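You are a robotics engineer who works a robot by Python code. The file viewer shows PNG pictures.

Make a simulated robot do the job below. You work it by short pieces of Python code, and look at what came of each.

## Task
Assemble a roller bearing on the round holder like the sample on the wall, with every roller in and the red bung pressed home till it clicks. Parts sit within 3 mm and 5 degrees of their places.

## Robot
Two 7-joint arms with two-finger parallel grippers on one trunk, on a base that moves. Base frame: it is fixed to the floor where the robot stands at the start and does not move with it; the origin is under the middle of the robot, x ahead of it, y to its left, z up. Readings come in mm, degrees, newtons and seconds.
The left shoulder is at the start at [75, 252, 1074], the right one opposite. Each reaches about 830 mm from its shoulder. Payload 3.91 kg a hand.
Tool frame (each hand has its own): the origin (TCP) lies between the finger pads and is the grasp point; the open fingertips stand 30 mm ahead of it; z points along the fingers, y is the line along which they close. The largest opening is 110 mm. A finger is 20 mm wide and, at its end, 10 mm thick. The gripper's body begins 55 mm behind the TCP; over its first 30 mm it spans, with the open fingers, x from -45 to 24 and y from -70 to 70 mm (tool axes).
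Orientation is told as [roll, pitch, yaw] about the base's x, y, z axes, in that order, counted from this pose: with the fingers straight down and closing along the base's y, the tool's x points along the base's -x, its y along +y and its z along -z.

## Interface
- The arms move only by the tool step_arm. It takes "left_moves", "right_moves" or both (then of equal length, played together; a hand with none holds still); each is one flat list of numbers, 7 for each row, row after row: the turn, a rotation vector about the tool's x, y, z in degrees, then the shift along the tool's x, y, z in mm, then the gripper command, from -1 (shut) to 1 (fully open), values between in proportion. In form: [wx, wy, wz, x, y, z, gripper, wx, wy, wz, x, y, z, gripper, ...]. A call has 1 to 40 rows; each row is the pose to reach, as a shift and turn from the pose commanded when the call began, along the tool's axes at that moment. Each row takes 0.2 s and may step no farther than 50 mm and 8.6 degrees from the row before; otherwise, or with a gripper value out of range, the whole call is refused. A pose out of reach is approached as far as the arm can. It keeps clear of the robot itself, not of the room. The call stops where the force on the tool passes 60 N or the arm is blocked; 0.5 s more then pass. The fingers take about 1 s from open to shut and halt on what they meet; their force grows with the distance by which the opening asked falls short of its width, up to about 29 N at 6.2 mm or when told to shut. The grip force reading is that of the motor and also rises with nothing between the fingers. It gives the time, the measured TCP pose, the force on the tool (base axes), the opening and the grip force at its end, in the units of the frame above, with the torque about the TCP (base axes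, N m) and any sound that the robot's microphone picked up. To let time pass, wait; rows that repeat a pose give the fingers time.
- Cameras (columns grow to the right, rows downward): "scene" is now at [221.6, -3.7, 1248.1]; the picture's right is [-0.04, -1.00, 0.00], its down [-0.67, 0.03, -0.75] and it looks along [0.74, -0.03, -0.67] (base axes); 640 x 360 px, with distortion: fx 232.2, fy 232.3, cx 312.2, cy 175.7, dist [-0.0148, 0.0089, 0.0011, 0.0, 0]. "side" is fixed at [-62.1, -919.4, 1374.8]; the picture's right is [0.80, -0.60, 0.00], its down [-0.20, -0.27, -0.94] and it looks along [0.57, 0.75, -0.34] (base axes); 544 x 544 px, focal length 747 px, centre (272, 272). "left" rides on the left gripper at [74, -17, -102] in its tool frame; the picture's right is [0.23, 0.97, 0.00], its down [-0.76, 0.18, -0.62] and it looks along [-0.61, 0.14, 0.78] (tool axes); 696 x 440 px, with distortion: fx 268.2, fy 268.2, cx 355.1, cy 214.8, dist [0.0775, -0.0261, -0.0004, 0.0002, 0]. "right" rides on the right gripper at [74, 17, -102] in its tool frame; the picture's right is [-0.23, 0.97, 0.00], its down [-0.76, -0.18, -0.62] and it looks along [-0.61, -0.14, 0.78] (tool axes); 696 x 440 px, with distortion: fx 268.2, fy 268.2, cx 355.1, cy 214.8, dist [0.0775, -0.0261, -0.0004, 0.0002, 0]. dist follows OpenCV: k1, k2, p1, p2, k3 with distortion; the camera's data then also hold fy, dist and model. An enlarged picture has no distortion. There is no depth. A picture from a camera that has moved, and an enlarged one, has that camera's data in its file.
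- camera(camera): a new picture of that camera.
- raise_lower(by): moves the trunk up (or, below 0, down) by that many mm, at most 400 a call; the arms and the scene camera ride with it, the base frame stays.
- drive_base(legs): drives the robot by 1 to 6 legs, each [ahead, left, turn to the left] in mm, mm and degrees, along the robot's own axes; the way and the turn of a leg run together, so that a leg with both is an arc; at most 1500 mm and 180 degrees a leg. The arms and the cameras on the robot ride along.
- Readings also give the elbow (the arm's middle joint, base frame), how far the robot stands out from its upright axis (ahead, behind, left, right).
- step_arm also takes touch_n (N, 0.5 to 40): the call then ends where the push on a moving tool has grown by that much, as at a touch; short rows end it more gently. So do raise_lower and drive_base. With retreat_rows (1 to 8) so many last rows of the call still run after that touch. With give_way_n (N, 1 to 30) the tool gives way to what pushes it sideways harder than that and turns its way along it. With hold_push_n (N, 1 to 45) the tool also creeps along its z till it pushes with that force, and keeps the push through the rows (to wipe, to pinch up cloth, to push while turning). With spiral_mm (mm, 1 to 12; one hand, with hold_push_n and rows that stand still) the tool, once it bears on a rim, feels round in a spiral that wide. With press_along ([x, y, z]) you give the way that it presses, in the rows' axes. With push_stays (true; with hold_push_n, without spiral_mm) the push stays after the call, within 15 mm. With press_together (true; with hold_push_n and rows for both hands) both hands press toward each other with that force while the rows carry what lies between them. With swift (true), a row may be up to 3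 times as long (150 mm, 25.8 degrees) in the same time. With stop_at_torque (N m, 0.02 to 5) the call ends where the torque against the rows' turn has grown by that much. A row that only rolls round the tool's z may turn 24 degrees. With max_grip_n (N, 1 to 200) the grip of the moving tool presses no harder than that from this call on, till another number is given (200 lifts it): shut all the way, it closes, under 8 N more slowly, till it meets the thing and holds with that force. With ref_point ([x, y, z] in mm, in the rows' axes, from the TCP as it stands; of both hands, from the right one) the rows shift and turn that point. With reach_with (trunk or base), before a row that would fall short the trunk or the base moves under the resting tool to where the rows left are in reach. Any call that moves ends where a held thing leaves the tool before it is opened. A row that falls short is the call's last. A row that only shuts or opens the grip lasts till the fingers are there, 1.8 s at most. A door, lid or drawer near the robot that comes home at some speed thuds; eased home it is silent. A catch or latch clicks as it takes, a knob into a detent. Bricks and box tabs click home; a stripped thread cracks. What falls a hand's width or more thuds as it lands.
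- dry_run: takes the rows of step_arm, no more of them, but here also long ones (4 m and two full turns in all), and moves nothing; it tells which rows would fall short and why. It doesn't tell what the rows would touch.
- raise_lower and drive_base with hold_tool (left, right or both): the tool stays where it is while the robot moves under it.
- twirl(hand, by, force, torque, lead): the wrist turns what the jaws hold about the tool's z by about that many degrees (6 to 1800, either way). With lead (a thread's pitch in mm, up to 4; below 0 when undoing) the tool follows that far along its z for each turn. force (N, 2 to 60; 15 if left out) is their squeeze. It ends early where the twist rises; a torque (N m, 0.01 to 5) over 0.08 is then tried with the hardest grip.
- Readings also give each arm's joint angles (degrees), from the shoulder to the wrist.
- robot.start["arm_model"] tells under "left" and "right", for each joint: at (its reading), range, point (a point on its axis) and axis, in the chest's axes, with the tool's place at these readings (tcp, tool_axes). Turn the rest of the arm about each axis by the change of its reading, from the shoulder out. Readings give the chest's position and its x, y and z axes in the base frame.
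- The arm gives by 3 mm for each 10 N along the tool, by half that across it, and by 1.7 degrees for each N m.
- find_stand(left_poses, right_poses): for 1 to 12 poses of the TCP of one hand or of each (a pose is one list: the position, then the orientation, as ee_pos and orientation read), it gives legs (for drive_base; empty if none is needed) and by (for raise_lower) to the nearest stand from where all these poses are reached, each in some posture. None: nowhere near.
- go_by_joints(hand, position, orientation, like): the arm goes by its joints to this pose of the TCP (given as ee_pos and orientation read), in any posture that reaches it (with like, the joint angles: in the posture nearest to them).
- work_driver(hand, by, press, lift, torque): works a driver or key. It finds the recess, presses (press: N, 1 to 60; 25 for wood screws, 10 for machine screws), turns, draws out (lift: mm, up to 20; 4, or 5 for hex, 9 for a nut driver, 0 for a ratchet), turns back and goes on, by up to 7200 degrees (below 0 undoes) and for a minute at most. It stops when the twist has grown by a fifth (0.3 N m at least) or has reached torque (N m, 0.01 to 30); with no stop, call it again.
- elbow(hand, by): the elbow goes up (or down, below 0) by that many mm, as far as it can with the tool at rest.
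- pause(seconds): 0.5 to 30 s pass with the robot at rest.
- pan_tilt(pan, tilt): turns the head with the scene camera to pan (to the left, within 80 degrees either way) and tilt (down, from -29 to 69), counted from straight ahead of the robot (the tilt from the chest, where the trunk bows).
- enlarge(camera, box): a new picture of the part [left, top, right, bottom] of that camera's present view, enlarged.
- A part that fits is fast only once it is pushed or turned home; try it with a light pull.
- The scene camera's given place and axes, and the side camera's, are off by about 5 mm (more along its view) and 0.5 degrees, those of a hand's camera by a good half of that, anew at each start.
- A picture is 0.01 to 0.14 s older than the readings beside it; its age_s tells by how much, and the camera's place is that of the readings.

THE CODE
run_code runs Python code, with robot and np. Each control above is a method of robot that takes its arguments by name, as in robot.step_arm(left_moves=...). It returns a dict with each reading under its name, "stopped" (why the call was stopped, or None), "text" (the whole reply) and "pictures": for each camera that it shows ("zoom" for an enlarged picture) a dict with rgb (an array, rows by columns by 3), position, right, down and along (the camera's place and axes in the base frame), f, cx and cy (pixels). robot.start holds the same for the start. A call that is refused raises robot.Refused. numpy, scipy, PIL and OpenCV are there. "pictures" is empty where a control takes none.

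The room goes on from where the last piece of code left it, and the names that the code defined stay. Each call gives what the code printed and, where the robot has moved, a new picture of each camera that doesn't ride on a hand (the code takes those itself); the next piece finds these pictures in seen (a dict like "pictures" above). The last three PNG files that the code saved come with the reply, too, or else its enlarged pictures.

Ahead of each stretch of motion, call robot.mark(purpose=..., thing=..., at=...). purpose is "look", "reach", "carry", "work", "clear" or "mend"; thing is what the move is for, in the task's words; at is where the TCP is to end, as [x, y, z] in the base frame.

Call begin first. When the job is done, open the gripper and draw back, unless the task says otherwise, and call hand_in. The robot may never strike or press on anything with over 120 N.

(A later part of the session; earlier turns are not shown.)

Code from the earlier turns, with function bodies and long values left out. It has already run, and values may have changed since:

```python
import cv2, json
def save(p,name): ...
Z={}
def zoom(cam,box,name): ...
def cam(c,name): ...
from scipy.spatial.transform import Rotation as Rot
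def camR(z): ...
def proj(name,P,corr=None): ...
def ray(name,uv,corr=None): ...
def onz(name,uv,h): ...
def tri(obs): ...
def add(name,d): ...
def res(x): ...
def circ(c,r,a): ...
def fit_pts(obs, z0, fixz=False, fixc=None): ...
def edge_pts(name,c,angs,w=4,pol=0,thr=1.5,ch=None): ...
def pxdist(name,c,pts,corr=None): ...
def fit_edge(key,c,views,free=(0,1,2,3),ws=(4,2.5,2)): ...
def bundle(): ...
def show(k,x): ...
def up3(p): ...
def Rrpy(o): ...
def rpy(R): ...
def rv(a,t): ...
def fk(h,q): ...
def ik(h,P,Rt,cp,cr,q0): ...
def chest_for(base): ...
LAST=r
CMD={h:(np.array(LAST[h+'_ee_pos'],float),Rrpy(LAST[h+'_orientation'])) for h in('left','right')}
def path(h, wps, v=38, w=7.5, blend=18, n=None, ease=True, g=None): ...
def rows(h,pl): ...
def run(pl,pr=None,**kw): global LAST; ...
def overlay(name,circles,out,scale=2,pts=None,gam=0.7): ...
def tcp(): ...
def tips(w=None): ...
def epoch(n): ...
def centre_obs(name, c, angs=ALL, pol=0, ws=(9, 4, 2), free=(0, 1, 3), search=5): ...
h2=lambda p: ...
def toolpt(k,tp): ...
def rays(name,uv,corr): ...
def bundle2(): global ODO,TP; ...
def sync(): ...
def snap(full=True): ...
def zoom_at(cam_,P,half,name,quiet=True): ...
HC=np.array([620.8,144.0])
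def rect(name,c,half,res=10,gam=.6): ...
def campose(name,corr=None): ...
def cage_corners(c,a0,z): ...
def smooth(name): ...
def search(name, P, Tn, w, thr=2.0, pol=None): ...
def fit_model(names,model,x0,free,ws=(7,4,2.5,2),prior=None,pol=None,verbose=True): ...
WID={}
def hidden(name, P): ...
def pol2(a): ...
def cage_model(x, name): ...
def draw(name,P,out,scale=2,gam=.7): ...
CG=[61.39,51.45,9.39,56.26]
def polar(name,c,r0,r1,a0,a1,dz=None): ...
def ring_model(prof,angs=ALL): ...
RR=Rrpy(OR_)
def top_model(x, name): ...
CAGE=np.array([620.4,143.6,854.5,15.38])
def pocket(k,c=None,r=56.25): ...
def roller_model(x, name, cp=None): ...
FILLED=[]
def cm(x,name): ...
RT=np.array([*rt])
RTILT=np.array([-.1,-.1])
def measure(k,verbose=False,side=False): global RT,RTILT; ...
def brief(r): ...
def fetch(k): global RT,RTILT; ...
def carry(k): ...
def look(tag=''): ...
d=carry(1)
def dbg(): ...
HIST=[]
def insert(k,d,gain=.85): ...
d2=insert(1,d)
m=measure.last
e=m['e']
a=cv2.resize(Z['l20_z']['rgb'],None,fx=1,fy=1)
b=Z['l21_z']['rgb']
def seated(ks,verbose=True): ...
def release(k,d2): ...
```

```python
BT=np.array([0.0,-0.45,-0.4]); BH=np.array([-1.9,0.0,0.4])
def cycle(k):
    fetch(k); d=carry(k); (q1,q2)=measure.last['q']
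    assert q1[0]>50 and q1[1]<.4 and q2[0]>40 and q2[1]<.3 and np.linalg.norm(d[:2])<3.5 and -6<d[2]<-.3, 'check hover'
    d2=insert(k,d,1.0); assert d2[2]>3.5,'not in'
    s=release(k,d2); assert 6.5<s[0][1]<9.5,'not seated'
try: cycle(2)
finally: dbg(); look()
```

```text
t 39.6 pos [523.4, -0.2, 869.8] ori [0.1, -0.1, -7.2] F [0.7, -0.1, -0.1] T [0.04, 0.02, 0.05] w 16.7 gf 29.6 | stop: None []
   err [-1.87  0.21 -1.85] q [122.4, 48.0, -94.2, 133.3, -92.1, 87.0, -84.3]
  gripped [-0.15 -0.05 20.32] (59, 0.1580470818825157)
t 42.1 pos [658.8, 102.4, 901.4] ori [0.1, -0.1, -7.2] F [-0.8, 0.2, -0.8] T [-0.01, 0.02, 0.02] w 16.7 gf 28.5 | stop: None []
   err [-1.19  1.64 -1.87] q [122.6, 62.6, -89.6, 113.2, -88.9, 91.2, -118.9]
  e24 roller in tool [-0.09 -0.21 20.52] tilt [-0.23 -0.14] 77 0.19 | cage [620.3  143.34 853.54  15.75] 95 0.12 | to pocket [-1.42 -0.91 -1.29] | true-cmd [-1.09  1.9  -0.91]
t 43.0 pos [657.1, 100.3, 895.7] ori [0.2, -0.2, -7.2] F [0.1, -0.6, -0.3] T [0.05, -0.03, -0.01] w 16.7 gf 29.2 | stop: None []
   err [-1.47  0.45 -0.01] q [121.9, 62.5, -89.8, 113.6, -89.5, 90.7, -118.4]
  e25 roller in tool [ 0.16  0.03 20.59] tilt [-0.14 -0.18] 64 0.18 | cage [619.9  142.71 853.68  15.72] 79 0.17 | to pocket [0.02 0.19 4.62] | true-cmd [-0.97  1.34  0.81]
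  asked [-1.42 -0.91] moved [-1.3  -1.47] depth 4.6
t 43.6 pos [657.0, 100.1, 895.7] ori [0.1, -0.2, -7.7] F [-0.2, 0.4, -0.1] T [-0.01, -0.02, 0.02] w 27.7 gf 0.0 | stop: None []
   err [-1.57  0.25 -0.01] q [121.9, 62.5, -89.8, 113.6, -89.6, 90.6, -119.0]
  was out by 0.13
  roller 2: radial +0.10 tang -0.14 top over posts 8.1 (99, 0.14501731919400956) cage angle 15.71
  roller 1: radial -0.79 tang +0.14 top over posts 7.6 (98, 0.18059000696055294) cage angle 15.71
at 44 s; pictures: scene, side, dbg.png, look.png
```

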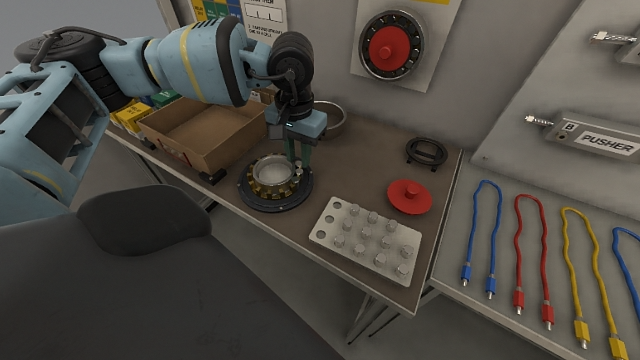

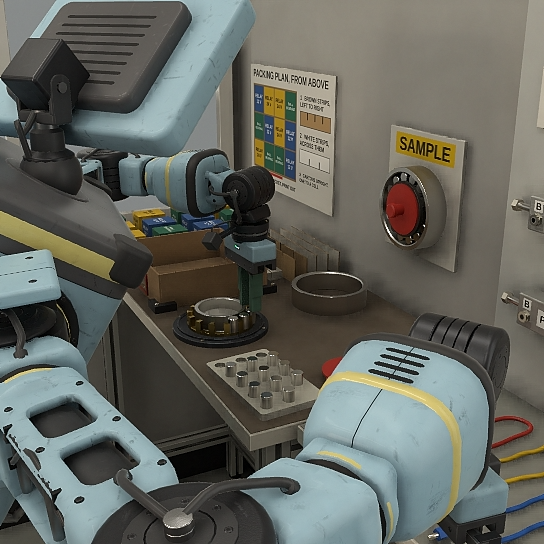

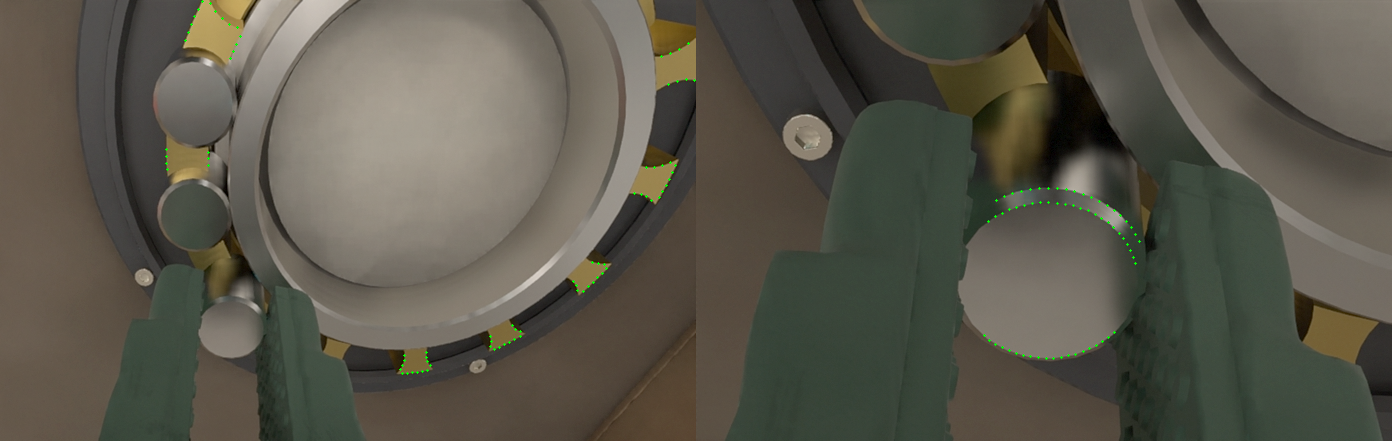

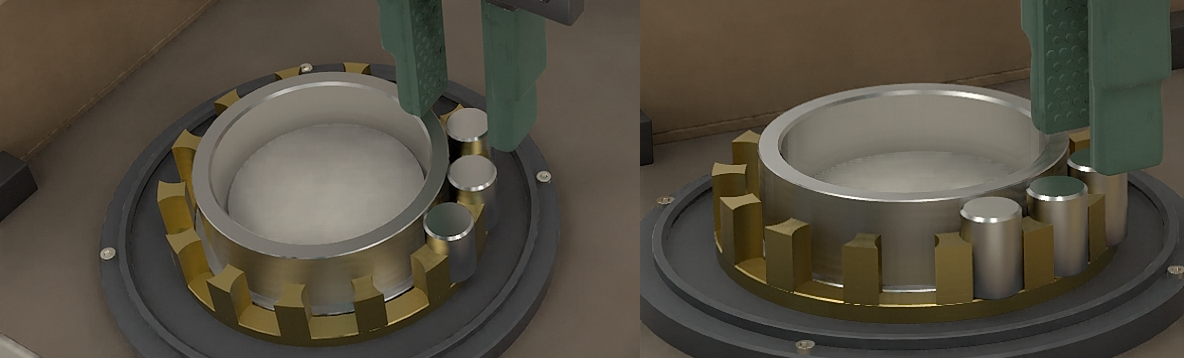

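```python
_rm=roller_model
def roller_model(x,name):
    cp=roller_model.cp; b0=np.arctan2(cp[1]-x[1],cp[0]-x[0])
    a=np.radians(np.arange(0,360,5.)); b=b0+np.radians(np.arange(-70,71,5.)); c=b0+np.radians(np.arange(-65,66,5.))
    N=np.vstack([pol2(a),pol2(b),pol2(c)]); P=np.vstack([8.08*pol2(a),8.98*pol2(b)-[0,0,.9],8.98*pol2(c)-[0,0,x[5]-.9]])
    Rm=Rot.from_rotvec(np.radians([x[3],x[4],0])).as_matrix(); P=P@Rm.T+x[:3]
    v=None
    if name is not None:
        v=~hidden(name,P); F=P[-len(c):]
        q=F+(cp-F)*((863-F[:,2])/(cp[2]-F[:,2]))[:,None]
        v[-len(c):]&=(not roller_model.top)&(np.linalg.norm(q[:,:2]-HC+[.8,0],axis=1)>48.3)&(F[:,2]>853.5)
    return P,np.c_[N@Rm.T,np.cross([0,0,1],N)@Rm.T],v
def carry(k):
    T0=CMD['left'][0].copy(); off=RR@(RT+[0,0,26.05])
    H=pocket(k,r=57.7)+[0,0,3.0]-off-BH; H2=pocket(k,r=60)+[0,0,20]-off-BH
    robot.mark(purpose='carry',thing='roller',at=list(pocket(k)+[0,0,40]))
    pl=path('left',[(T0+[0,0,36],RR),(np.r_[(T0[:2]+H[:2])/2,934],RR),(H2+[0,0,5],RR),(H,RR)],v=28,blend=12)
    pl=pl[:-1]+[(H+.2*(H2-H),RR,0),pl[-1]]
    r=run(pl); assert not r['stopped']
    return measure(k)
BT=np.array([0.0,-0.45,-1.3]); BH=np.array([-1.3,0.9,0.0])
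try: cycle(3); cycle(4)
finally: dbg(); look()
```

```text
t 46.4 pos [594.9, -47.4, 872.5] ori [0.1, -0.1, -7.7] F [0.0, -0.7, 0.6] T [0.02, -0.01, -0.02] w 16.7 gf 28.5 | stop: None []
   err [-1.3   0.33 -0.05] q [121.8, 39.7, -93.1, 115.0, -91.0, 87.4, -94.7]
  gripped [-0.63 -0.06 22.87] (61, 0.15787904031322958)
t 48.9 pos [671.4, 121.3, 906.1] ori [0.1, -0.1, -7.7] F [-0.3, -0.9, 0.3] T [0.02, 0.0, 0.02] w 16.7 gf 28.6 | stop: None []
   err [-2.85  0.88 -0.32] q [122.3, 64.2, -88.6, 110.7, -88.9, 92.1, -123.6]
  e28 roller in tool [-0.53  0.28 22.75] tilt [0.01 0.02] 64 0.15 | cage [619.49 143.99 854.63  15.62] 89 0.12 | to pocket [-0.71  0.51 -2.67] | true-cmd [-1.94  0.49 -0.46]
t 50.1 pos [672.5, 121.1, 892.5] ori [0.1, -0.1, -7.7] F [-0.3, -0.6, -0.7] T [-0.03, 0.03, -0.01] w 16.7 gf 29.2 | stop: None []
   err [-1.04  0.17 -2.76] q [121.0, 64.3, -89.0, 110.7, -90.0, 90.8, -123.6]
  e29 roller in tool [-0.14  0.09 22.52] tilt [0.14 0.48] 58 0.15 | cage [619.99 143.5  852.4   15.52] 79 0.1 | to pocket [-0.73  0.21  8.47] | true-cmd [-0.63  0.27 -0.66]
  asked [-0.71  0.51] moved [0.6  0.29] depth 8.5
t 50.8 pos [670.8, 121.7, 893.9] ori [0.1, -0.2, -7.7] F [0.1, 0.0, -0.9] T [-0.02, 0.01, -0.01] w 27.7 gf 0.1 | stop: None []
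   err [-2.04  0.48 -1.36] q [121.0, 64.3, -89.0, 110.9, -90.0, 90.8, -123.4]
  was out by 0.75
  roller 3: radial +0.56 tang +0.14 top over posts 8.0 (98, 0.21361960482046163) cage angle 15.59
  roller 2: radial +0.18 tang -0.03 top over posts 7.8 (73, 0.1823970827823383) cage angle 15.59
t 53.8 pos [555.5, -42.5, 873.7] ori [0.3, -0.1, -7.6] F [-0.7, -0.4, 1.2] T [0.05, -0.02, 0.0] w 16.7 gf 29.3 | stop: None []
   err [-2.83  0.26  1.15] q [121.8, 40.5, -93.2, 122.8, -91.4, 87.6, -87.7]
  gripped [-1.58  0.08 22.87] (62, 0.15504632745605293)
t 56.9 pos [675.6, 146.5, 905.7] ori [0.1, -0.1, -7.7] F [-0.8, 0.5, -0.6] T [-0.02, 0.0, 0.0] w 16.7 gf 29.1 | stop: None []
   err [-2.15  0.86 -0.72] q [122.1, 67.4, -88.2, 110.1, -89.0, 92.4, -127.3]
  e32 roller in tool [-1.25  0.04 22.81] tilt [-0.41  0.14] 63 0.15 | cage [619.6  143.98 853.95  15.53] 75 0.07 | to pocket [-1.03  0.38 -2.89] | true-cmd [-1.35  0.49 -0.17]
t 57.9 pos [673.8, 146.7, 892.4] ori [0.1, -0.2, -7.7] F [-0.4, 0.7, -0.2] T [-0.01, 0.01, -0.02] w 16.7 gf 29.1 | stop: None []
   err [-2.92  0.68 -2.57] q [120.8, 67.7, -88.6, 110.8, -90.1, 91.1, -127.0]
  e33 roller in tool [-1.45  0.38 22.65] tilt [-0.06 -0.08] 58 0.14 | cage [620.26 144.46 852.1   15.66] 69 0.1 | to pocket [1.05 0.33 8.39] | true-cmd [-2.79 -0.17 -0.17]
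  asked [-1.03  0.38] moved [-2.46 -0.28] depth 8.4
t 58.5 pos [674.0, 146.7, 892.4] ori [-0.1, 0.2, -7.7] F [0.1, -1.1, 0.1] T [0.01, 0.04, 0.0] w 27.9 gf 0.1 | stop: None []
   err [-2.72  0.68 -2.57] q [120.8, 67.6, -88.5, 110.3, -89.6, 91.2, -127.3]
  was out by -1.06
  roller 4: radial -0.12 tang +0.13 top over posts 8.1 (99, 0.2152381582424159) cage angle 15.68
  roller 3: radial +0.32 tang +0.03 top over posts 8.4 (30, 0.18656751038124636) cage angle 15.68
at 59 s; pictures: scene, side, dbg.png, look.png
```

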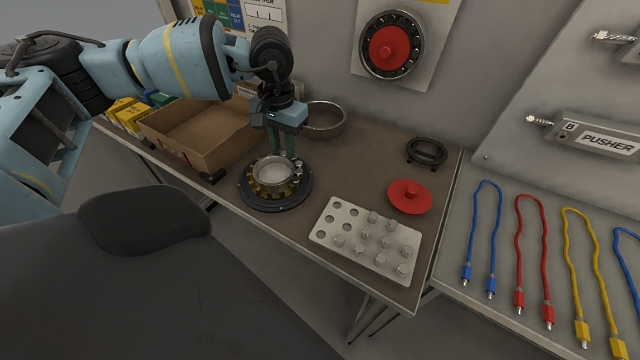

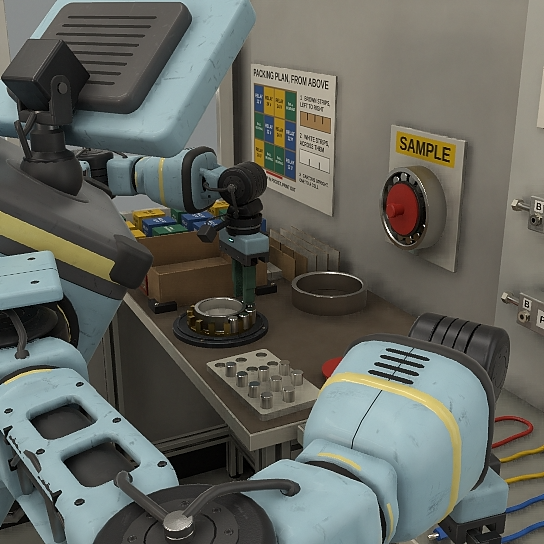

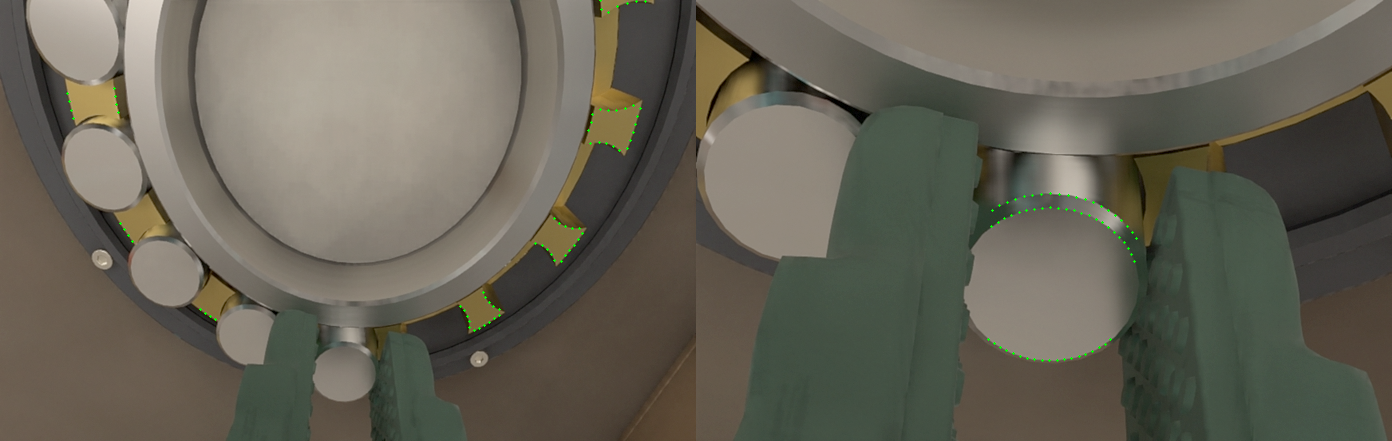

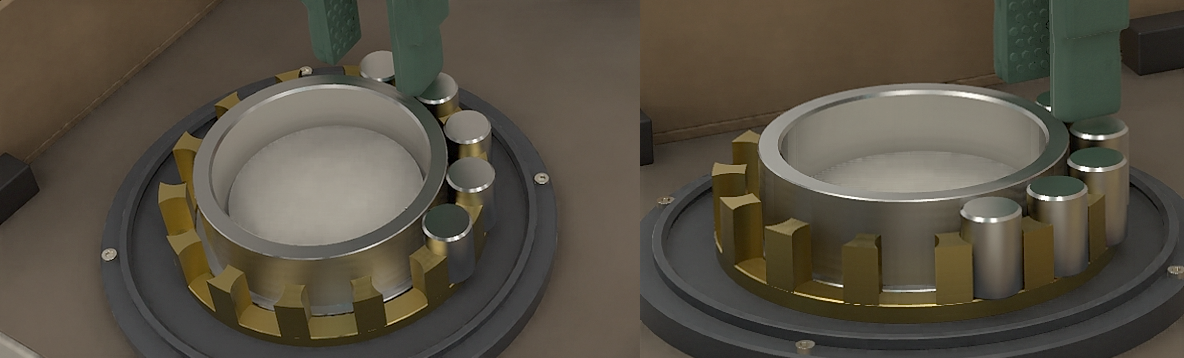

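```python
BT=np.array([-0.8,-0.45,-0.8]); BH=np.array([-1.6,0.5,-0.2])
try:
    for k in(5,6,7): print('== roller',k); cycle(k)
finally: dbg(); look()
```

```text
== roller 5
t 61.7 pos [520.3, -36.4, 871.6] ori [-0.2, 0.2, -7.7] F [-0.6, -2.8, 1.3] T [-0.12, 0.04, 0.0] w 16.7 gf 29.4 | stop: None []
   err [-1.07  1.85 -0.45] q [121.5, 40.9, -93.0, 129.5, -91.6, 87.6, -81.4]
  gripped [ 0.09  0.67 21.89] (59, 0.32862876708236743)
t 64.9 pos [669.2, 171.4, 903.9] ori [0.0, 0.2, -7.7] F [0.6, 0.0, -0.9] T [0.01, -0.02, 0.02] w 16.7 gf 29.3 | stop: None []
   err [-3.5   1.43 -1.74] q [122.9, 71.5, -89.0, 111.5, -88.5, 92.4, -130.0]
  e36 roller in tool [ 0.55  0.61 21.47] tilt [-3.4  0.6] 62 0.16 | cage [619.5  144.24 852.96  15.66] 76 0.08 | to pocket [ 0.53  0.55 -3.46] | true-cmd [-2.6   0.79 -0.21]
t 66.1 pos [670.8, 170.6, 901.4] ori [-0.1, 0.2, -7.7] F [0.1, -0.1, -1.7] T [-0.02, 0.0, -0.02] w 16.6 gf 29.4 | stop: stopped in row 3 (left hand): the force on the tool changed by as much as was asked; the commanded pose now lies on the row's line, as far along as the tool got []
   err [-2.44  0.08  6.39] q [122.3, 71.3, -88.9, 111.2, -88.8, 92.0, -130.1]
  e37 roller in tool [ 0.36  0.53 21.64] tilt [-2.87  0.29] 62 0.15 | cage [620.44 144.05 854.13  15.3 ] 75 0.08 | to pocket [-0.27  0.75  0.38] | true-cmd [-2.48 -0.37  0.37]
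  asked [0.53 0.55] moved [ 0.66 -0.62] depth 0.4
Traceback (most recent call last):
  File "code55", line 4, in <module>
    for k in(5,6,7): print('== roller',k); cycle(k)
                                           ~~~~~^^^
  File "code53", line 6, in cycle
    d2=insert(k,d,1.0); assert d2[2]>3.5,'not in'
                               ^^^^^^^^^
AssertionError: not in
at 66 s; pictures: scene, side, dbg.png, look.png
```

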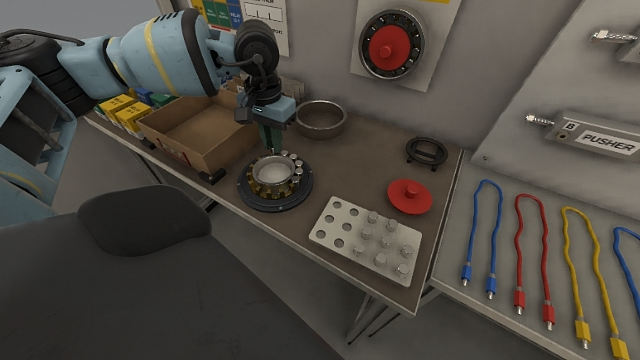

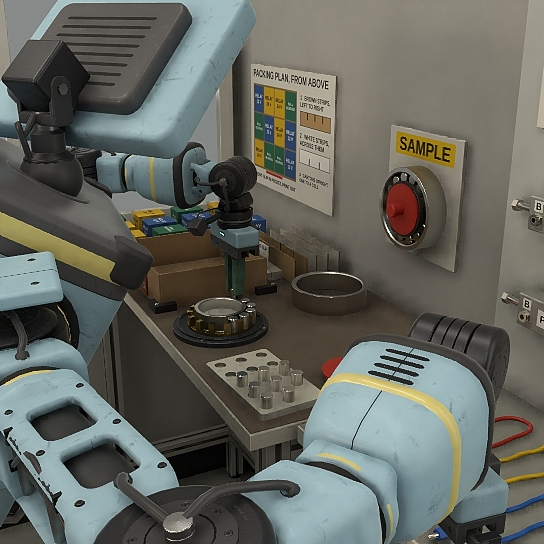

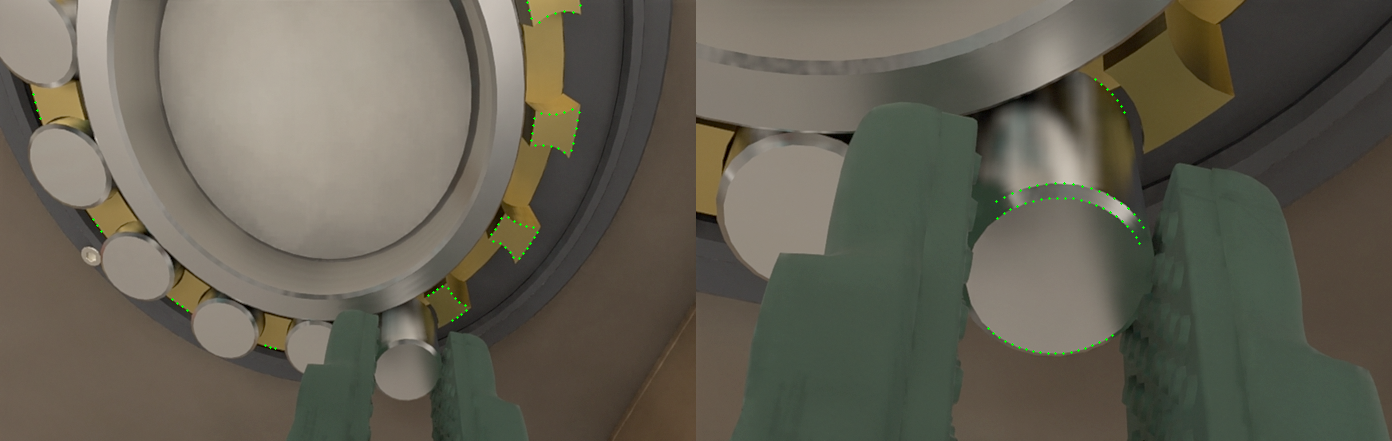

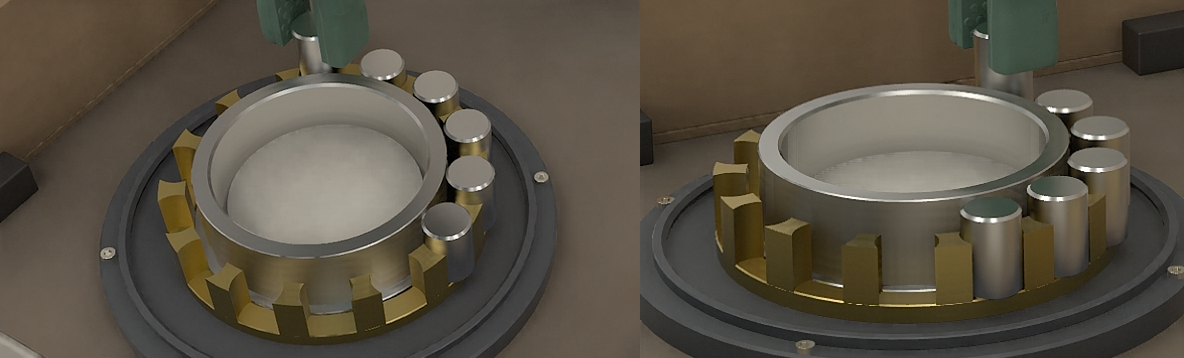

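```python
def retry(k,d):
    m=measure.last; T0=CMD['left'][0].copy(); dd=np.r_[d[:2],0]; dz=(863.5+1.3+30)-m['true'][2]
    robot.mark(purpose='mend',thing='roller',at=list(T0+dd+[0,0,dz]))
    r=run([(T0+dd+[0,0,.6],RR,0),(T0+dd+[0,0,-2.2],RR,0),(T0+dd+[0,0,dz],RR,0)],touch_n=4)
    if r['stopped']: CMD['left']=(np.r_[(T0+dd)[:2],r['left_ee_pos'][2]],RR)
    d2=measure(k); mv=measure.last['true']-m['true']; HIST.append((k,dd,mv)); print('  asked',dd[:2],'moved',mv[:2],'depth',round(d2[2],1))
    if r['stopped']: CMD['left'][0][2]=T0[2]+mv[2]
    return d2
d2=retry(5,np.array([-0.27,0.7,0.38]))
if d2[2]>3.5: release(5,d2)
dbg(); look()
```

```text
t 67.1 pos [670.0, 172.0, 894.7] ori [-0.2, 0.2, -7.7] F [0.5, -2.6, 0.4] T [-0.07, -0.01, -0.01] w 16.6 gf 29.3 | stop: None []
   err [-2.97  0.78 -0.31] q [121.5, 71.7, -89.1, 111.2, -89.4, 91.0, -130.5]
  e38 roller in tool [ 0.28  0.48 21.44] tilt [-2.79  0.4 ] 55 0.16 | cage [619.52 144.05 854.19  15.58] 70 0.08 | to pocket [-0.53 -0.34  6.94] | true-cmd [-2.09  0.33  0.  ]
  asked [-0.27  0.7 ] moved [0.12 1.4 ] depth 6.9
t 67.8 pos [671.1, 173.3, 892.8] ori [0.0, 0.2, -7.7] F [0.3, 0.2, 0.0] T [0.03, 0.03, 0.04] w 27.7 gf 0.0 | stop: None []
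   err [-1.31  2.39 -2.21] q [121.3, 71.7, -89.2, 111.2, -89.5, 90.9, -130.4]
  was out by 0.63
  roller 5: radial -0.63 tang -0.04 top over posts 8.1 (94, 0.1977591127570577) cage angle 15.68
Traceback (most recent call last):
  File "code52", line 23, in release
    return seated([k]+([k-1] if k else []))
  File "code52", line 12, in seated
    y=fit_model([n],roller_model,[*(pocket(k,xg)+[dx,dy,8]),0.05,-.2,26.05],[0,1,2],ws=(9,5,2.5,1.5),verbose=False); sc=fit_model.q[0]/(.3+fit_model.q[1])
  File "code33", line 34, in fit_model
    s=least_squares(f,np.zeros(len(free)),loss='cauchy',f_scale=max(.5,w/5)); x[free]+=s.x
  File "code33", line 33, in f
    return np.concatenate(r)
           ~~~~~~~~~~~~~~^^^
ValueError: need at least one array to concatenate
at 68 s; pictures: scene, side, 299_zoom.png, 300_zoom.png, 301_zoom.png
```

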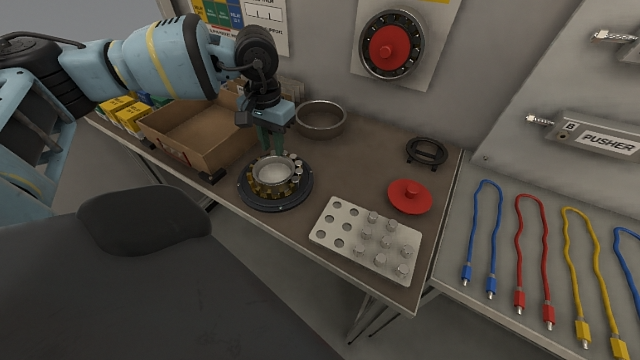

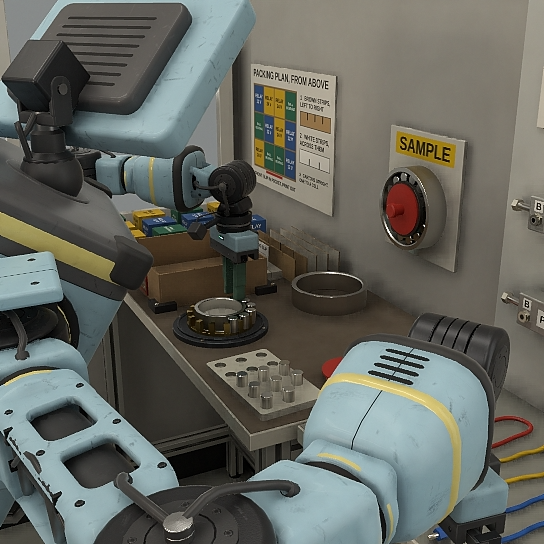

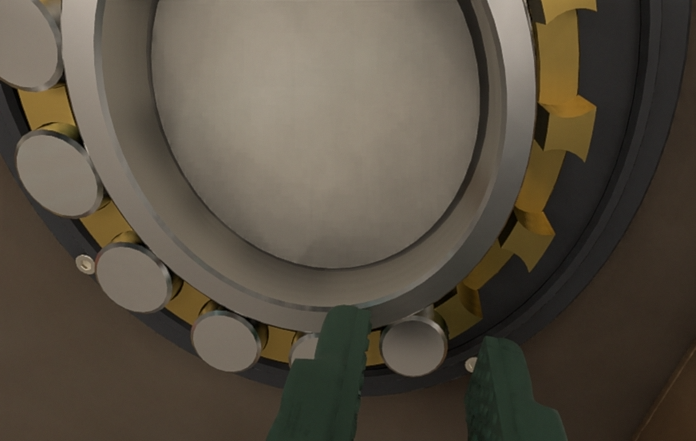

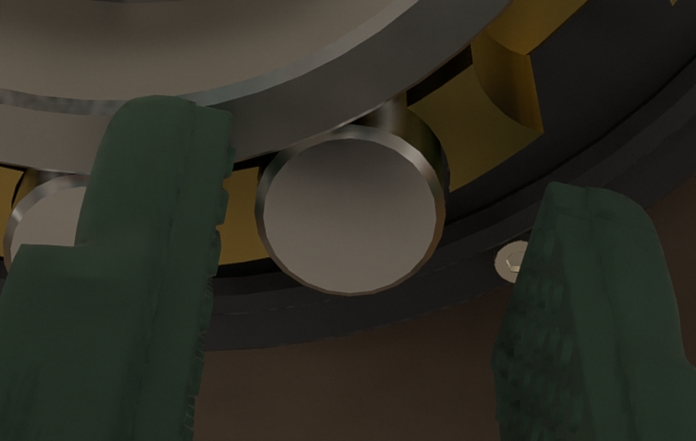

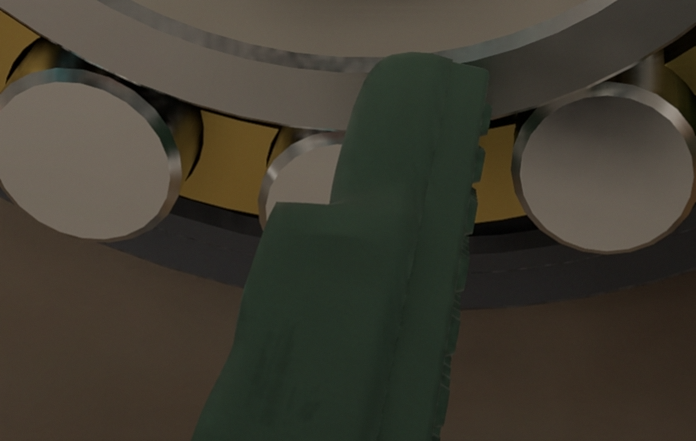

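```python
def release(k,d2):
    T0=CMD['left'][0].copy(); u=(pocket(k)-CAGE[:3])/56.25; rad=-(d2[:2]@u[:2]); pl=[]
    if rad>.6:
        T0=T0-rad*u; pl=[(T0,RR,0)]
    robot.mark(purpose='clear',thing='roller',at=list(T0)); r=run(pl+[(T0,RR,28)]); FILLED.append(k); print('  was out by',round(rad,2))
    return seated([k])
def cycle(k):
    fetch(k); d=carry(k); (q1,q2)=measure.last['q']
    assert q1[0]>50 and q1[1]<.4 and q2[0]>35 and q2[1]<.3 and np.linalg.norm(d[:2])<4 and -6<d[2]<-.3, 'check hover'
    u=(pocket(k)-CAGE[:3])/56.25
    d2=insert(k,d+.4*u,1.0)
    if -1<d2[2]<1.5 and .4<np.linalg.norm(d2[:2])<3 and np.abs(RTILT).max()<4.5: d2=retry(k,d2+.3*u)
    assert d2[2]>3.5,'not in'
    s=release(k,d2); assert 6.5<s[0][1]<9.5,'not seated'
print(FILLED)
BT=np.array([-0.7,0.4,-0.4]); BH=np.array([-2.0,0.5,-0.1])
try:
    for k in(6,7): print('== roller',k); cycle(k)
finally: dbg(); look()
```

```text
[0, 1, 2, 3, 4, 5]
== roller 6
t 71.2 pos [590.0, -84.6, 870.7] ori [0.0, 0.2, -7.7] F [0.1, 0.1, 0.4] T [0.04, -0.02, -0.04] w 16.8 gf 28.7 | stop: None []
   err [-1.7   1.6  -0.95] q [119.3, 33.2, -90.6, 110.7, -92.0, 89.0, -92.5]
  gripped [-0.29  0.3  21.3 ] (53, 0.15781374343646823)
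t 74.6 pos [655.5, 189.7, 904.4] ori [0.0, 0.2, -7.8] F [0.2, 0.5, -0.7] T [-0.02, 0.0, -0.01] w 16.8 gf 28.6 | stop: None []
   err [-0.3   0.04 -0.55] q [119.7, 75.6, -86.0, 114.6, -89.1, 92.7, -131.1]
  e41 roller in tool [-0.28 -0.03 21.2 ] tilt [-0.4  -0.04] 72 0.17 | cage [620.98 143.75 854.62  15.58] 74 0.11 | to pocket [-1.8  -0.11 -2.54] | true-cmd [-0.88 -0.11 -0.66]
t 75.6 pos [653.3, 189.3, 894.6] ori [0.0, 0.2, -7.8] F [0.5, -0.8, -0.8] T [-0.03, -0.05, 0.04] w 16.8 gf 29.2 | stop: None []
   err [-0.93 -0.57 -0.86] q [118.6, 75.9, -86.4, 115.1, -89.9, 91.4, -130.8]
  e42 roller in tool [ 0.04  0.32 20.86] tilt [-0.2   0.36] 55 0.17 | cage [621.04 144.   854.12  15.73] 63 0.12 | to pocket [0.8  0.13 6.42] | true-cmd [-1.58 -0.96 -0.48]
  asked [-1.57  0.21] moved [-2.26 -0.64] depth 6.4
t 76.2 pos [653.3, 189.3, 894.6] ori [0.0, 0.2, -7.8] F [0.2, 0.8, 0.1] T [-0.01, -0.02, -0.02] w 27.4 gf 0.2 | stop: None []
   err [-0.93 -0.57 -0.86] q [118.6, 75.9, -86.4, 115.1, -89.9, 91.4, -130.8]
  was out by -0.58
  roller 6: radial -0.39 tang +0.23 top over posts 8.1 (96, 0.19715710500048758) cage angle 15.72
== roller 7
t 79.8 pos [553.5, -81.2, 872.0] ori [0.1, 0.2, -7.6] F [-0.6, -0.3, 0.5] T [0.01, -0.02, 0.03] w 16.8 gf 28.6 | stop: None []
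   err [-0.66  0.04  0.35] q [119.3, 33.6, -91.1, 117.8, -92.2, 88.9, -85.8]
  gripped [ 1.34 -0.03 21.48] (56, 0.1665688202323582)
t 83.2 pos [630.9, 200.5, 902.0] ori [0.1, 0.2, -7.6] F [0.1, -0.4, -0.3] T [0.0, 0.04, 0.03] w 16.8 gf 29.0 | stop: None []
   err [-2.87  0.72 -3.13] q [118.2, 79.6, -84.0, 119.6, -88.9, 93.1, -130.0]
  e45 roller in tool [ 1.52 -0.3  21.64] tilt [-0.16 -0.04] 80 0.16 | cage [619.28 144.28 853.46  15.74] 78 0.09 | to pocket [-0.28 -0.69 -0.85] | true-cmd [-1.75  0.04 -2.09]
t 84.2 pos [631.7, 200.1, 896.3] ori [0.1, 0.2, -7.8] F [-0.6, 0.0, -1.0] T [0.04, 0.05, -0.03] w 16.8 gf 29.2 | stop: None []
   err [-1.86  0.62 -0.59] q [117.4, 79.6, -84.3, 119.6, -89.5, 92.2, -130.0]
  e46 roller in tool [ 1.59 -0.12 21.35] tilt [-0.21  0.17] 60 0.17 | cage [620.08 144.38 854.09  15.63] 69 0.12 | to pocket [-0.03 -0.39  5.19] | true-cmd [-1.55 -0.15 -0.18]
  asked [-0.21 -0.3 ] moved [-0.01 -0.49] depth 5.2
t 84.8 pos [631.8, 200.1, 896.3] ori [0.1, 0.2, -7.6] F [-0.6, 0.0, -0.2] T [0.03, 0.03, 0.03] w 28.1 gf 0.0 | stop: None []
   err [-1.76  0.62 -0.59] q [117.4, 79.6, -84.3, 119.6, -89.5, 92.2, -130.1]
  was out by 0.39
  roller 7: radial +0.31 tang +0.20 top over posts 7.9 (99, 0.15699116281970413) cage angle 15.62
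at 85 s; pictures: scene, side, dbg.png, look.png
```

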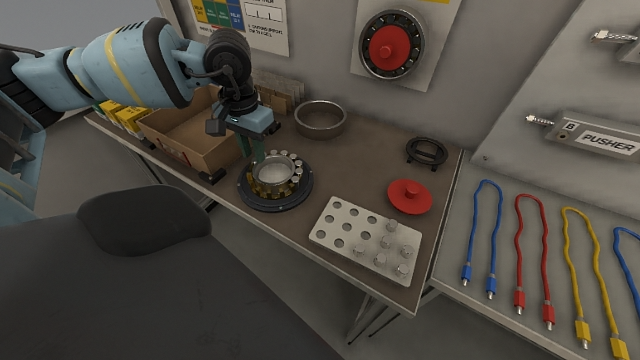

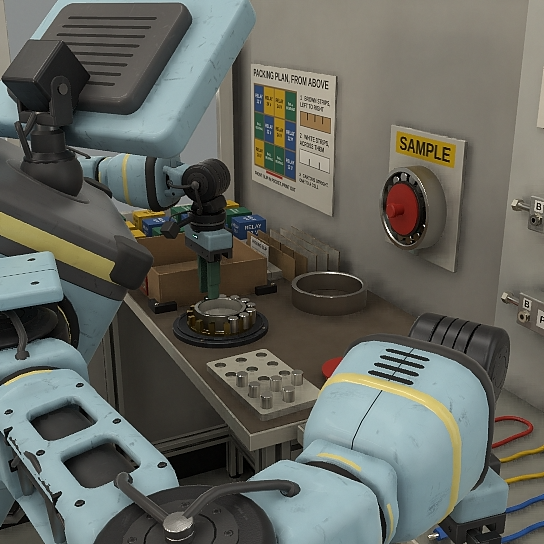

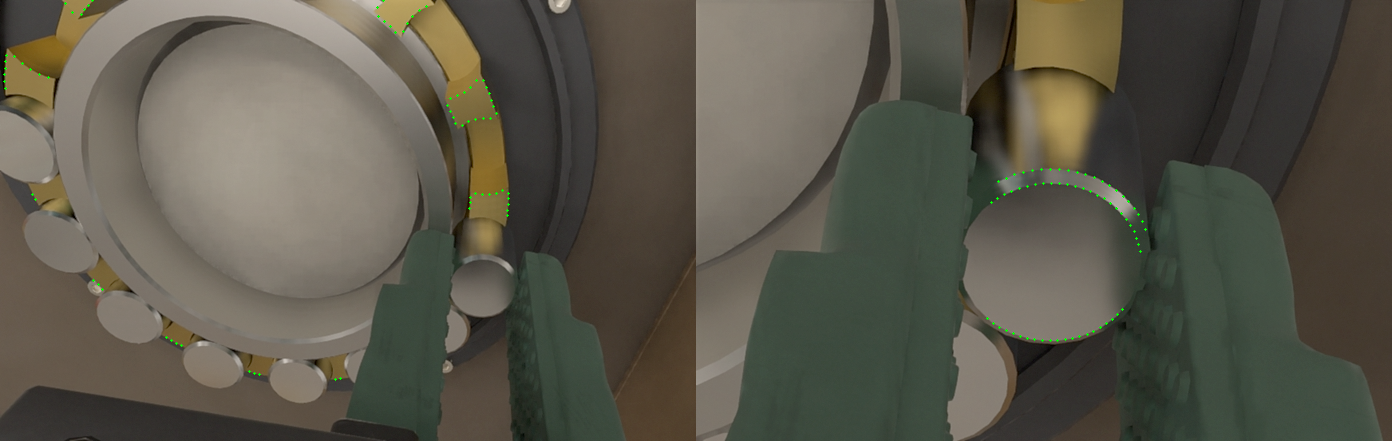

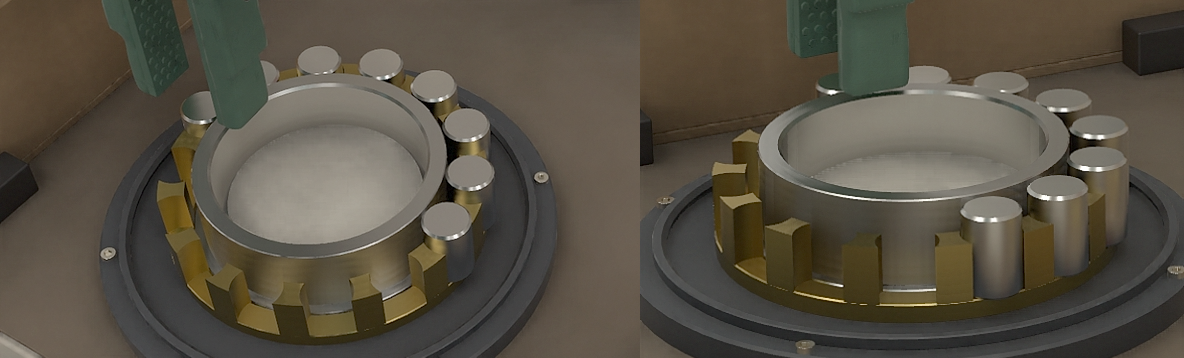

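```python
def cycle(k):
    fetch(len(FILLED)); d=carry(k); (q1,q2)=measure.last['q']
    assert q1[0]>50 and q1[1]<.4 and q2[0]>35 and q2[1]<.3 and np.linalg.norm(d[:2])<4 and -7<d[2]<-.3, 'check hover'
    u=(pocket(k)-CAGE[:3])/56.25
    d2=insert(k,d+.4*u,1.0)
    if -1<d2[2]<1.5 and .4<np.linalg.norm(d2[:2])<3 and np.abs(RTILT).max()<4.5: d2=retry(k,d2+.3*u)
    assert d2[2]>3.5,'not in'
    s=release(k,d2); assert 6.5<s[0][1]<9.5,'not seated'
BT=np.array([-0.2,0.3,-0.6]); BH=np.array([-1.7,0.1,-1.2])
try:
    for k in(8,9,10): print('== roller',k); cycle(k)
finally: dbg(); look()
```

```text
== roller 8
t 88.5 pos [513.7, -76.2, 869.7] ori [0.1, 0.3, -7.6] F [-0.6, -0.6, -0.5] T [-0.02, 0.01, 0.0] w 16.4 gf 28.8 | stop: None []
   err [-2.22  0.5  -2.15] q [118.8, 33.2, -91.0, 124.9, -92.7, 89.3, -78.3]
  gripped [-0.92 -0.12 19.9 ] (52, 0.1528618640507593)
t 92.0 pos [603.0, 199.7, 903.4] ori [0.1, 0.3, -7.6] F [-0.6, -0.9, 0.1] T [0.02, 0.0, 0.02] w 16.4 gf 28.5 | stop: None []
   err [-2.63  0.4  -1.25] q [118.3, 82.7, -84.5, 125.7, -88.5, 92.7, -127.0]
  e49 roller in tool [ 0.01 -0.11 18.38] tilt [ 0.08 -0.57] 67 0.2 | cage [620.54 144.18 853.52  15.7 ] 101 0.1 | to pocket [ 2.18 -1.33 -5.45] | true-cmd [-2.77 -0.18 -0.27]
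t 93.0 pos [605.9, 198.8, 894.5] ori [0.0, 0.4, -7.7] F [-1.2, -1.2, 0.5] T [-0.02, 0.05, -0.01] w 16.4 gf 28.8 | stop: None []
   err [-1.81  0.45 -0.57] q [117.1, 82.3, -85.1, 125.1, -89.6, 91.3, -127.3]
  e50 roller in tool [ 0.38 -0.52 18.08] tilt [-1.99  0.12] 58 0.19 | cage [620.81 144.31 854.42  15.23] 93 0.12 | to pocket [0.75 1.13 4.03] | true-cmd [-2.22 -0.25 -0.49]
  asked [ 2.07 -0.95] moved [ 2.63 -1.02] depth 4.0
t 93.8 pos [605.8, 198.9, 894.5] ori [0.2, -0.1, -7.7] F [0.2, 0.6, 0.2] T [-0.01, 0.01, 0.01] w 27.5 gf 0.0 | stop: None []
   err [-1.91  0.55 -0.57] q [117.1, 82.4, -85.0, 125.5, -90.1, 91.2, -127.0]
  was out by -0.89
  roller 8: radial -0.22 tang +0.22 top over posts 7.9 (100, 0.13596531407346316) cage angle 15.17
== roller 9
t 97.7 pos [583.3, -123.0, 871.0] ori [0.2, 0.0, -7.7] F [0.5, 0.0, -0.4] T [-0.01, 0.02, 0.0] w 16.7 gf 28.8 | stop: None []
   err [-3.29  0.62 -0.85] q [118.8, 26.4, -90.4, 106.0, -92.5, 89.5, -90.3]
  gripped [-1.09  0.19 20.39] (58, 0.15234398207947883)
t 101.3 pos [581.7, 187.0, 903.2] ori [0.3, 0.0, -7.7] F [0.5, 0.1, -0.8] T [0.02, 0.01, 0.01] w 16.7 gf 29.5 | stop: None []
   err [-1.34  0.09 -1.94] q [117.6, 82.8, -84.0, 130.6, -88.7, 92.5, -122.3]
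  e53 roller in tool [-1.05  0.02 20.69] tilt [ 0.29 -0.16] 79 0.13 | cage [620.67 144.93 853.68  15.29] 83 0.07 | to pocket [ 0.93  0.26 -2.78] | true-cmd [-1.61 -1.25 -1.12]
t 102.3 pos [582.9, 187.9, 893.8] ori [0.3, -0.1, -7.7] F [1.8, 0.3, -0.9] T [0.01, -0.04, -0.03] w 16.7 gf 29.0 | stop: None []
   err [-0.81  0.42 -2.12] q [116.5, 82.8, -84.5, 130.6, -90.1, 91.3, -122.3]
  e54 roller in tool [-0.75 -0.09 20.65] tilt [ 0.46 -0.01] 58 0.17 | cage [620.78 145.53 853.3   15.26] 81 0.06 | to pocket [ 0.21 -0.03  6.2 ] | true-cmd [-1.2  -1.51 -0.92]
  asked [0.67 0.56] moved [1.09 0.3 ] depth 6.2
t 102.9 pos [581.6, 186.7, 895.3] ori [-0.2, 0.0, -7.2] F [0.6, 0.7, -0.5] T [0.0, 0.01, -0.06] w 27.7 gf 0.0 | stop: None []
   err [-2.11 -0.78 -0.62] q [116.5, 83.0, -84.4, 130.5, -89.7, 91.1, -122.1]
  was out by 0.16
  roller 9: radial -0.02 tang -0.17 top over posts 7.8 (101, 0.1645962048059707) cage angle 15.4
== roller 10
t 106.8 pos [548.0, -118.7, 870.1] ori [-0.2, 0.0, -7.2] F [-0.5, 0.9, 1.3] T [0.0, 0.01, -0.02] w 16.6 gf 29.1 | stop: None []
   err [-0.97  0.27 -1.75] q [117.9, 26.7, -89.5, 113.1, -93.1, 90.2, -83.2]
  gripped [-0.05  0.19 20.47] (52, 0.21238641345522896)
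t 110.2 pos [566.2, 167.9, 903.4] ori [-0.2, 0.0, -7.2] F [0.6, 0.1, -0.6] T [0.0, -0.03, 0.01] w 16.6 gf 29.0 | stop: None []
   err [-2.78  1.89 -1.82] q [117.3, 80.7, -82.6, 133.8, -88.0, 92.9, -116.5]
  e57 roller in tool [ 1.09 -0.06 18.99] tilt [ 0.4  -0.55] 80 0.22 | cage [619.62 146.07 853.43  15.38] 61 0.04 | to pocket [ 2.56  0.13 -4.93] | true-cmd [-2.   -0.59 -0.76]
t 111.2 pos [568.0, 168.0, 893.6] ori [-0.2, 0.0, -7.2] F [-0.7, -0.6, -0.9] T [-0.05, 0.03, -0.03] w 16.6 gf 29.3 | stop: None []
   err [-3.17  1.7  -1.96] q [115.9, 80.8, -83.3, 133.5, -89.5, 91.5, -117.0]
  e58 roller in tool [ 1.19 -0.49 18.66] tilt [-1.84  0.17] 59 0.21 | cage [619.54 145.39 853.84  15.16] 58 0.07 | to pocket [1.24 0.97 4.93] | true-cmd [-2.31 -0.09 -1.29]
  asked [2.19 0.29] moved [1.88 0.79] depth 4.9
t 112.0 pos [569.2, 167.1, 894.4] ori [-0.2, 0.0, -7.2] F [0.8, 0.1, 0.5] T [0.02, 0.05, 0.01] w 28.1 gf 0.1 | stop: None []
   err [-2.67  1.1  -1.16] q [115.9, 80.6, -83.3, 133.4, -89.6, 91.6, -116.9]
  was out by 0.76
  roller 10: radial +0.08 tang +0.10 top over posts 7.8 (100, 0.18270212653515505) cage angle 15.29
at 112 s; pictures: scene, side, dbg.png, look.png
```

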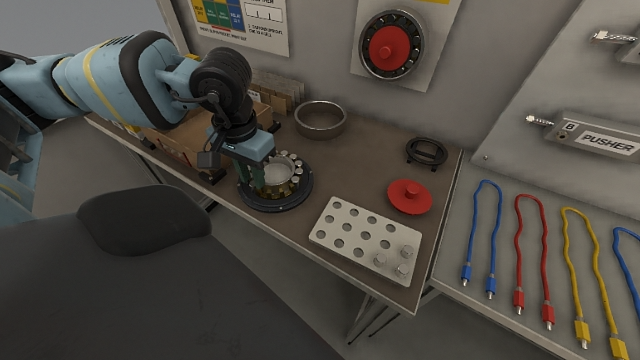

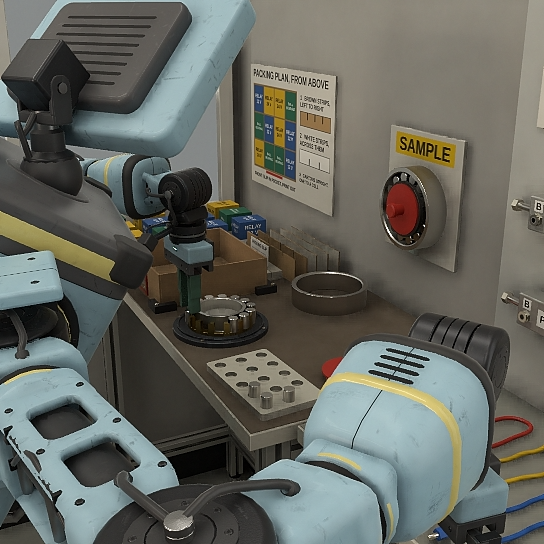

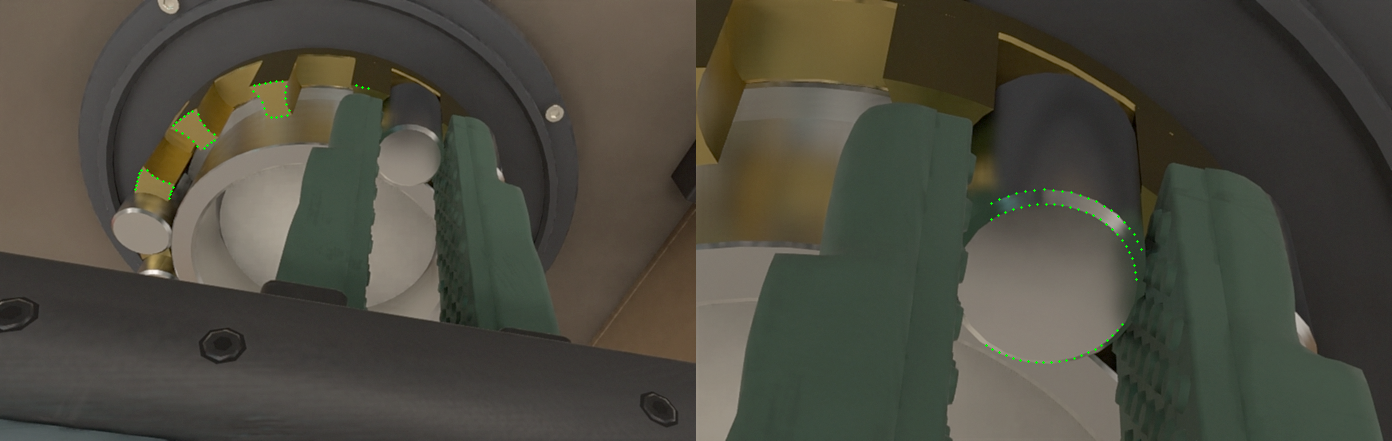

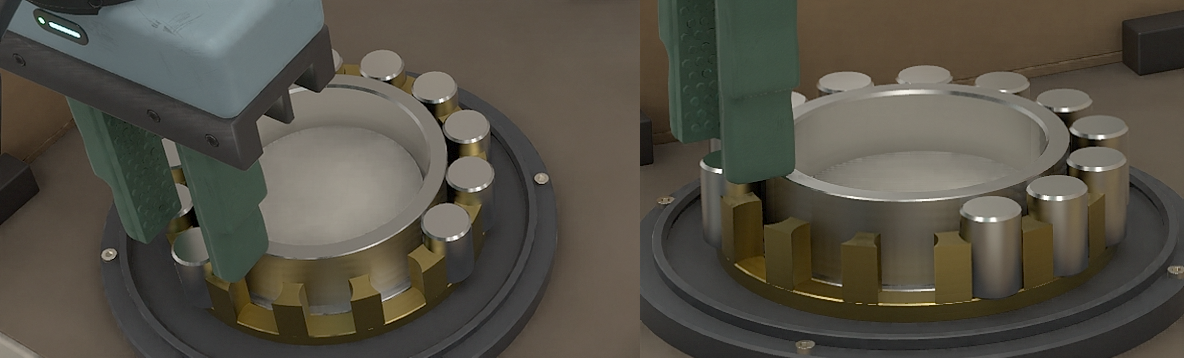

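```python
def measure(k,verbose=False):
    global RT,RTILT
    e=snap(False); WID[e]=LAST['left_gripper_width']; p,R=tcp()
    nz,nc=f'l{e}_z',f'l{e}_c'
    zoom_at('left',p+R@[0,0,32],58,nz); zoom_at('left',(np.r_[HC,855]+pocket(k))/2,135,nc)
    roller_model.cp=campose(nz)[0]; roller_model.top=True
    y=fit_model([nz],roller_model,[*(p+R@RT),*RTILT,26.05],[0,1],ws=(8,4,2),verbose=False); roller_model.top=False
    y=fit_model([nz],roller_model,y,[0,1,3,4],ws=(5,2.5),verbose=False)
    y=fit_model([nz],roller_model,y,[0,1,2,3,4],ws=(1.5,1.5),verbose=verbose); q1=fit_model.q
    RT=R.T@(y[:3]-p); RTILT=y[3:5].copy()
    foot=y[:3]+Rot.from_rotvec(np.radians([y[3],y[4],0])).apply([0,0,-26.05])
    xg=fit_model([nc],cm,[*CAGE,0.05,-0.2,*CG],[0,1,2],ws=(10,6),verbose=False)
    xg=fit_model([nc],cm,xg,[0,1,2,3],ws=(4,2.5,2),verbose=verbose); q2=fit_model.q
    d=pocket(k,xg)-foot; true=p+CAGE[:3]-xg[:3]
    print(f'  e{e} roller in tool',RT,'tilt',RTILT,q1[0],round(q1[1],2),'| cage',xg[:4],q2[0],round(q2[1],2),'| to pocket',d,'| true-cmd',true-CMD['left'][0])
    measure.last=dict(e=e,y=y,xg=xg,foot=foot,true=true,q=(q1,q2))
    return d
BT=np.array([-0.8,0.1,-1.6]); BH=np.array([-1.9,-0.5,-1.2])
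try:
    for k in(12,13): print('== roller',k); cycle(k)
finally: dbg(); look()
```

```text
== roller 12
t 115.6 pos [511.6, -115.5, 871.8] ori [-0.2, 0.1, -7.2] F [0.1, 0.6, 0.1] T [0.02, 0.02, -0.03] w 16.7 gf 29.1 | stop: None []
   err [-0.73 -0.61 -1.05] q [118.4, 26.1, -89.8, 119.6, -92.8, 90.3, -76.1]
  gripped [ 0.38 -0.24 21.53] (58, 0.28725973529082127)
t 118.5 pos [569.9, 118.2, 905.1] ori [-0.2, 0.1, -7.3] F [-0.2, -0.1, 0.0] T [-0.01, 0.02, -0.02] w 16.7 gf 29.4 | stop: None []
   err [-1.96  1.18 -1.18] q [119.9, 71.3, -84.8, 132.5, -87.6, 93.1, -108.5]
  e61 roller in tool [ 0.16  0.15 22.1 ] tilt [ 1.58 -0.32] 80 0.16 | cage [620.35 144.82 853.58  15.25] 31 0.05 | to pocket [ 0.87 -0.7  -3.38] | true-cmd [-1.91 -0.03 -0.25]
Traceback (most recent call last):
  File "code59", line 21, in <module>
    for k in(12,13): print('== roller',k); cycle(k)
                                           ~~~~~^^^
  File "code58", line 4, in cycle
    assert q1[0]>50 and q1[1]<.4 and q2[0]>35 and q2[1]<.3 and np.linalg.norm(d[:2])<4 and -7<d[2]<-.3, 'check hover'
           ^^^^^^^^^^^^^^^^^^^^^^^^^^^^^^^^^^^^^^^^^^^^^^^^^^^^^^^^^^^^^^^^^^^^^^^^^^^^^^^^^^^^^^^^^^^
AssertionError: check hover
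at 119 s; pictures: scene, side, dbg.png, look.png
```

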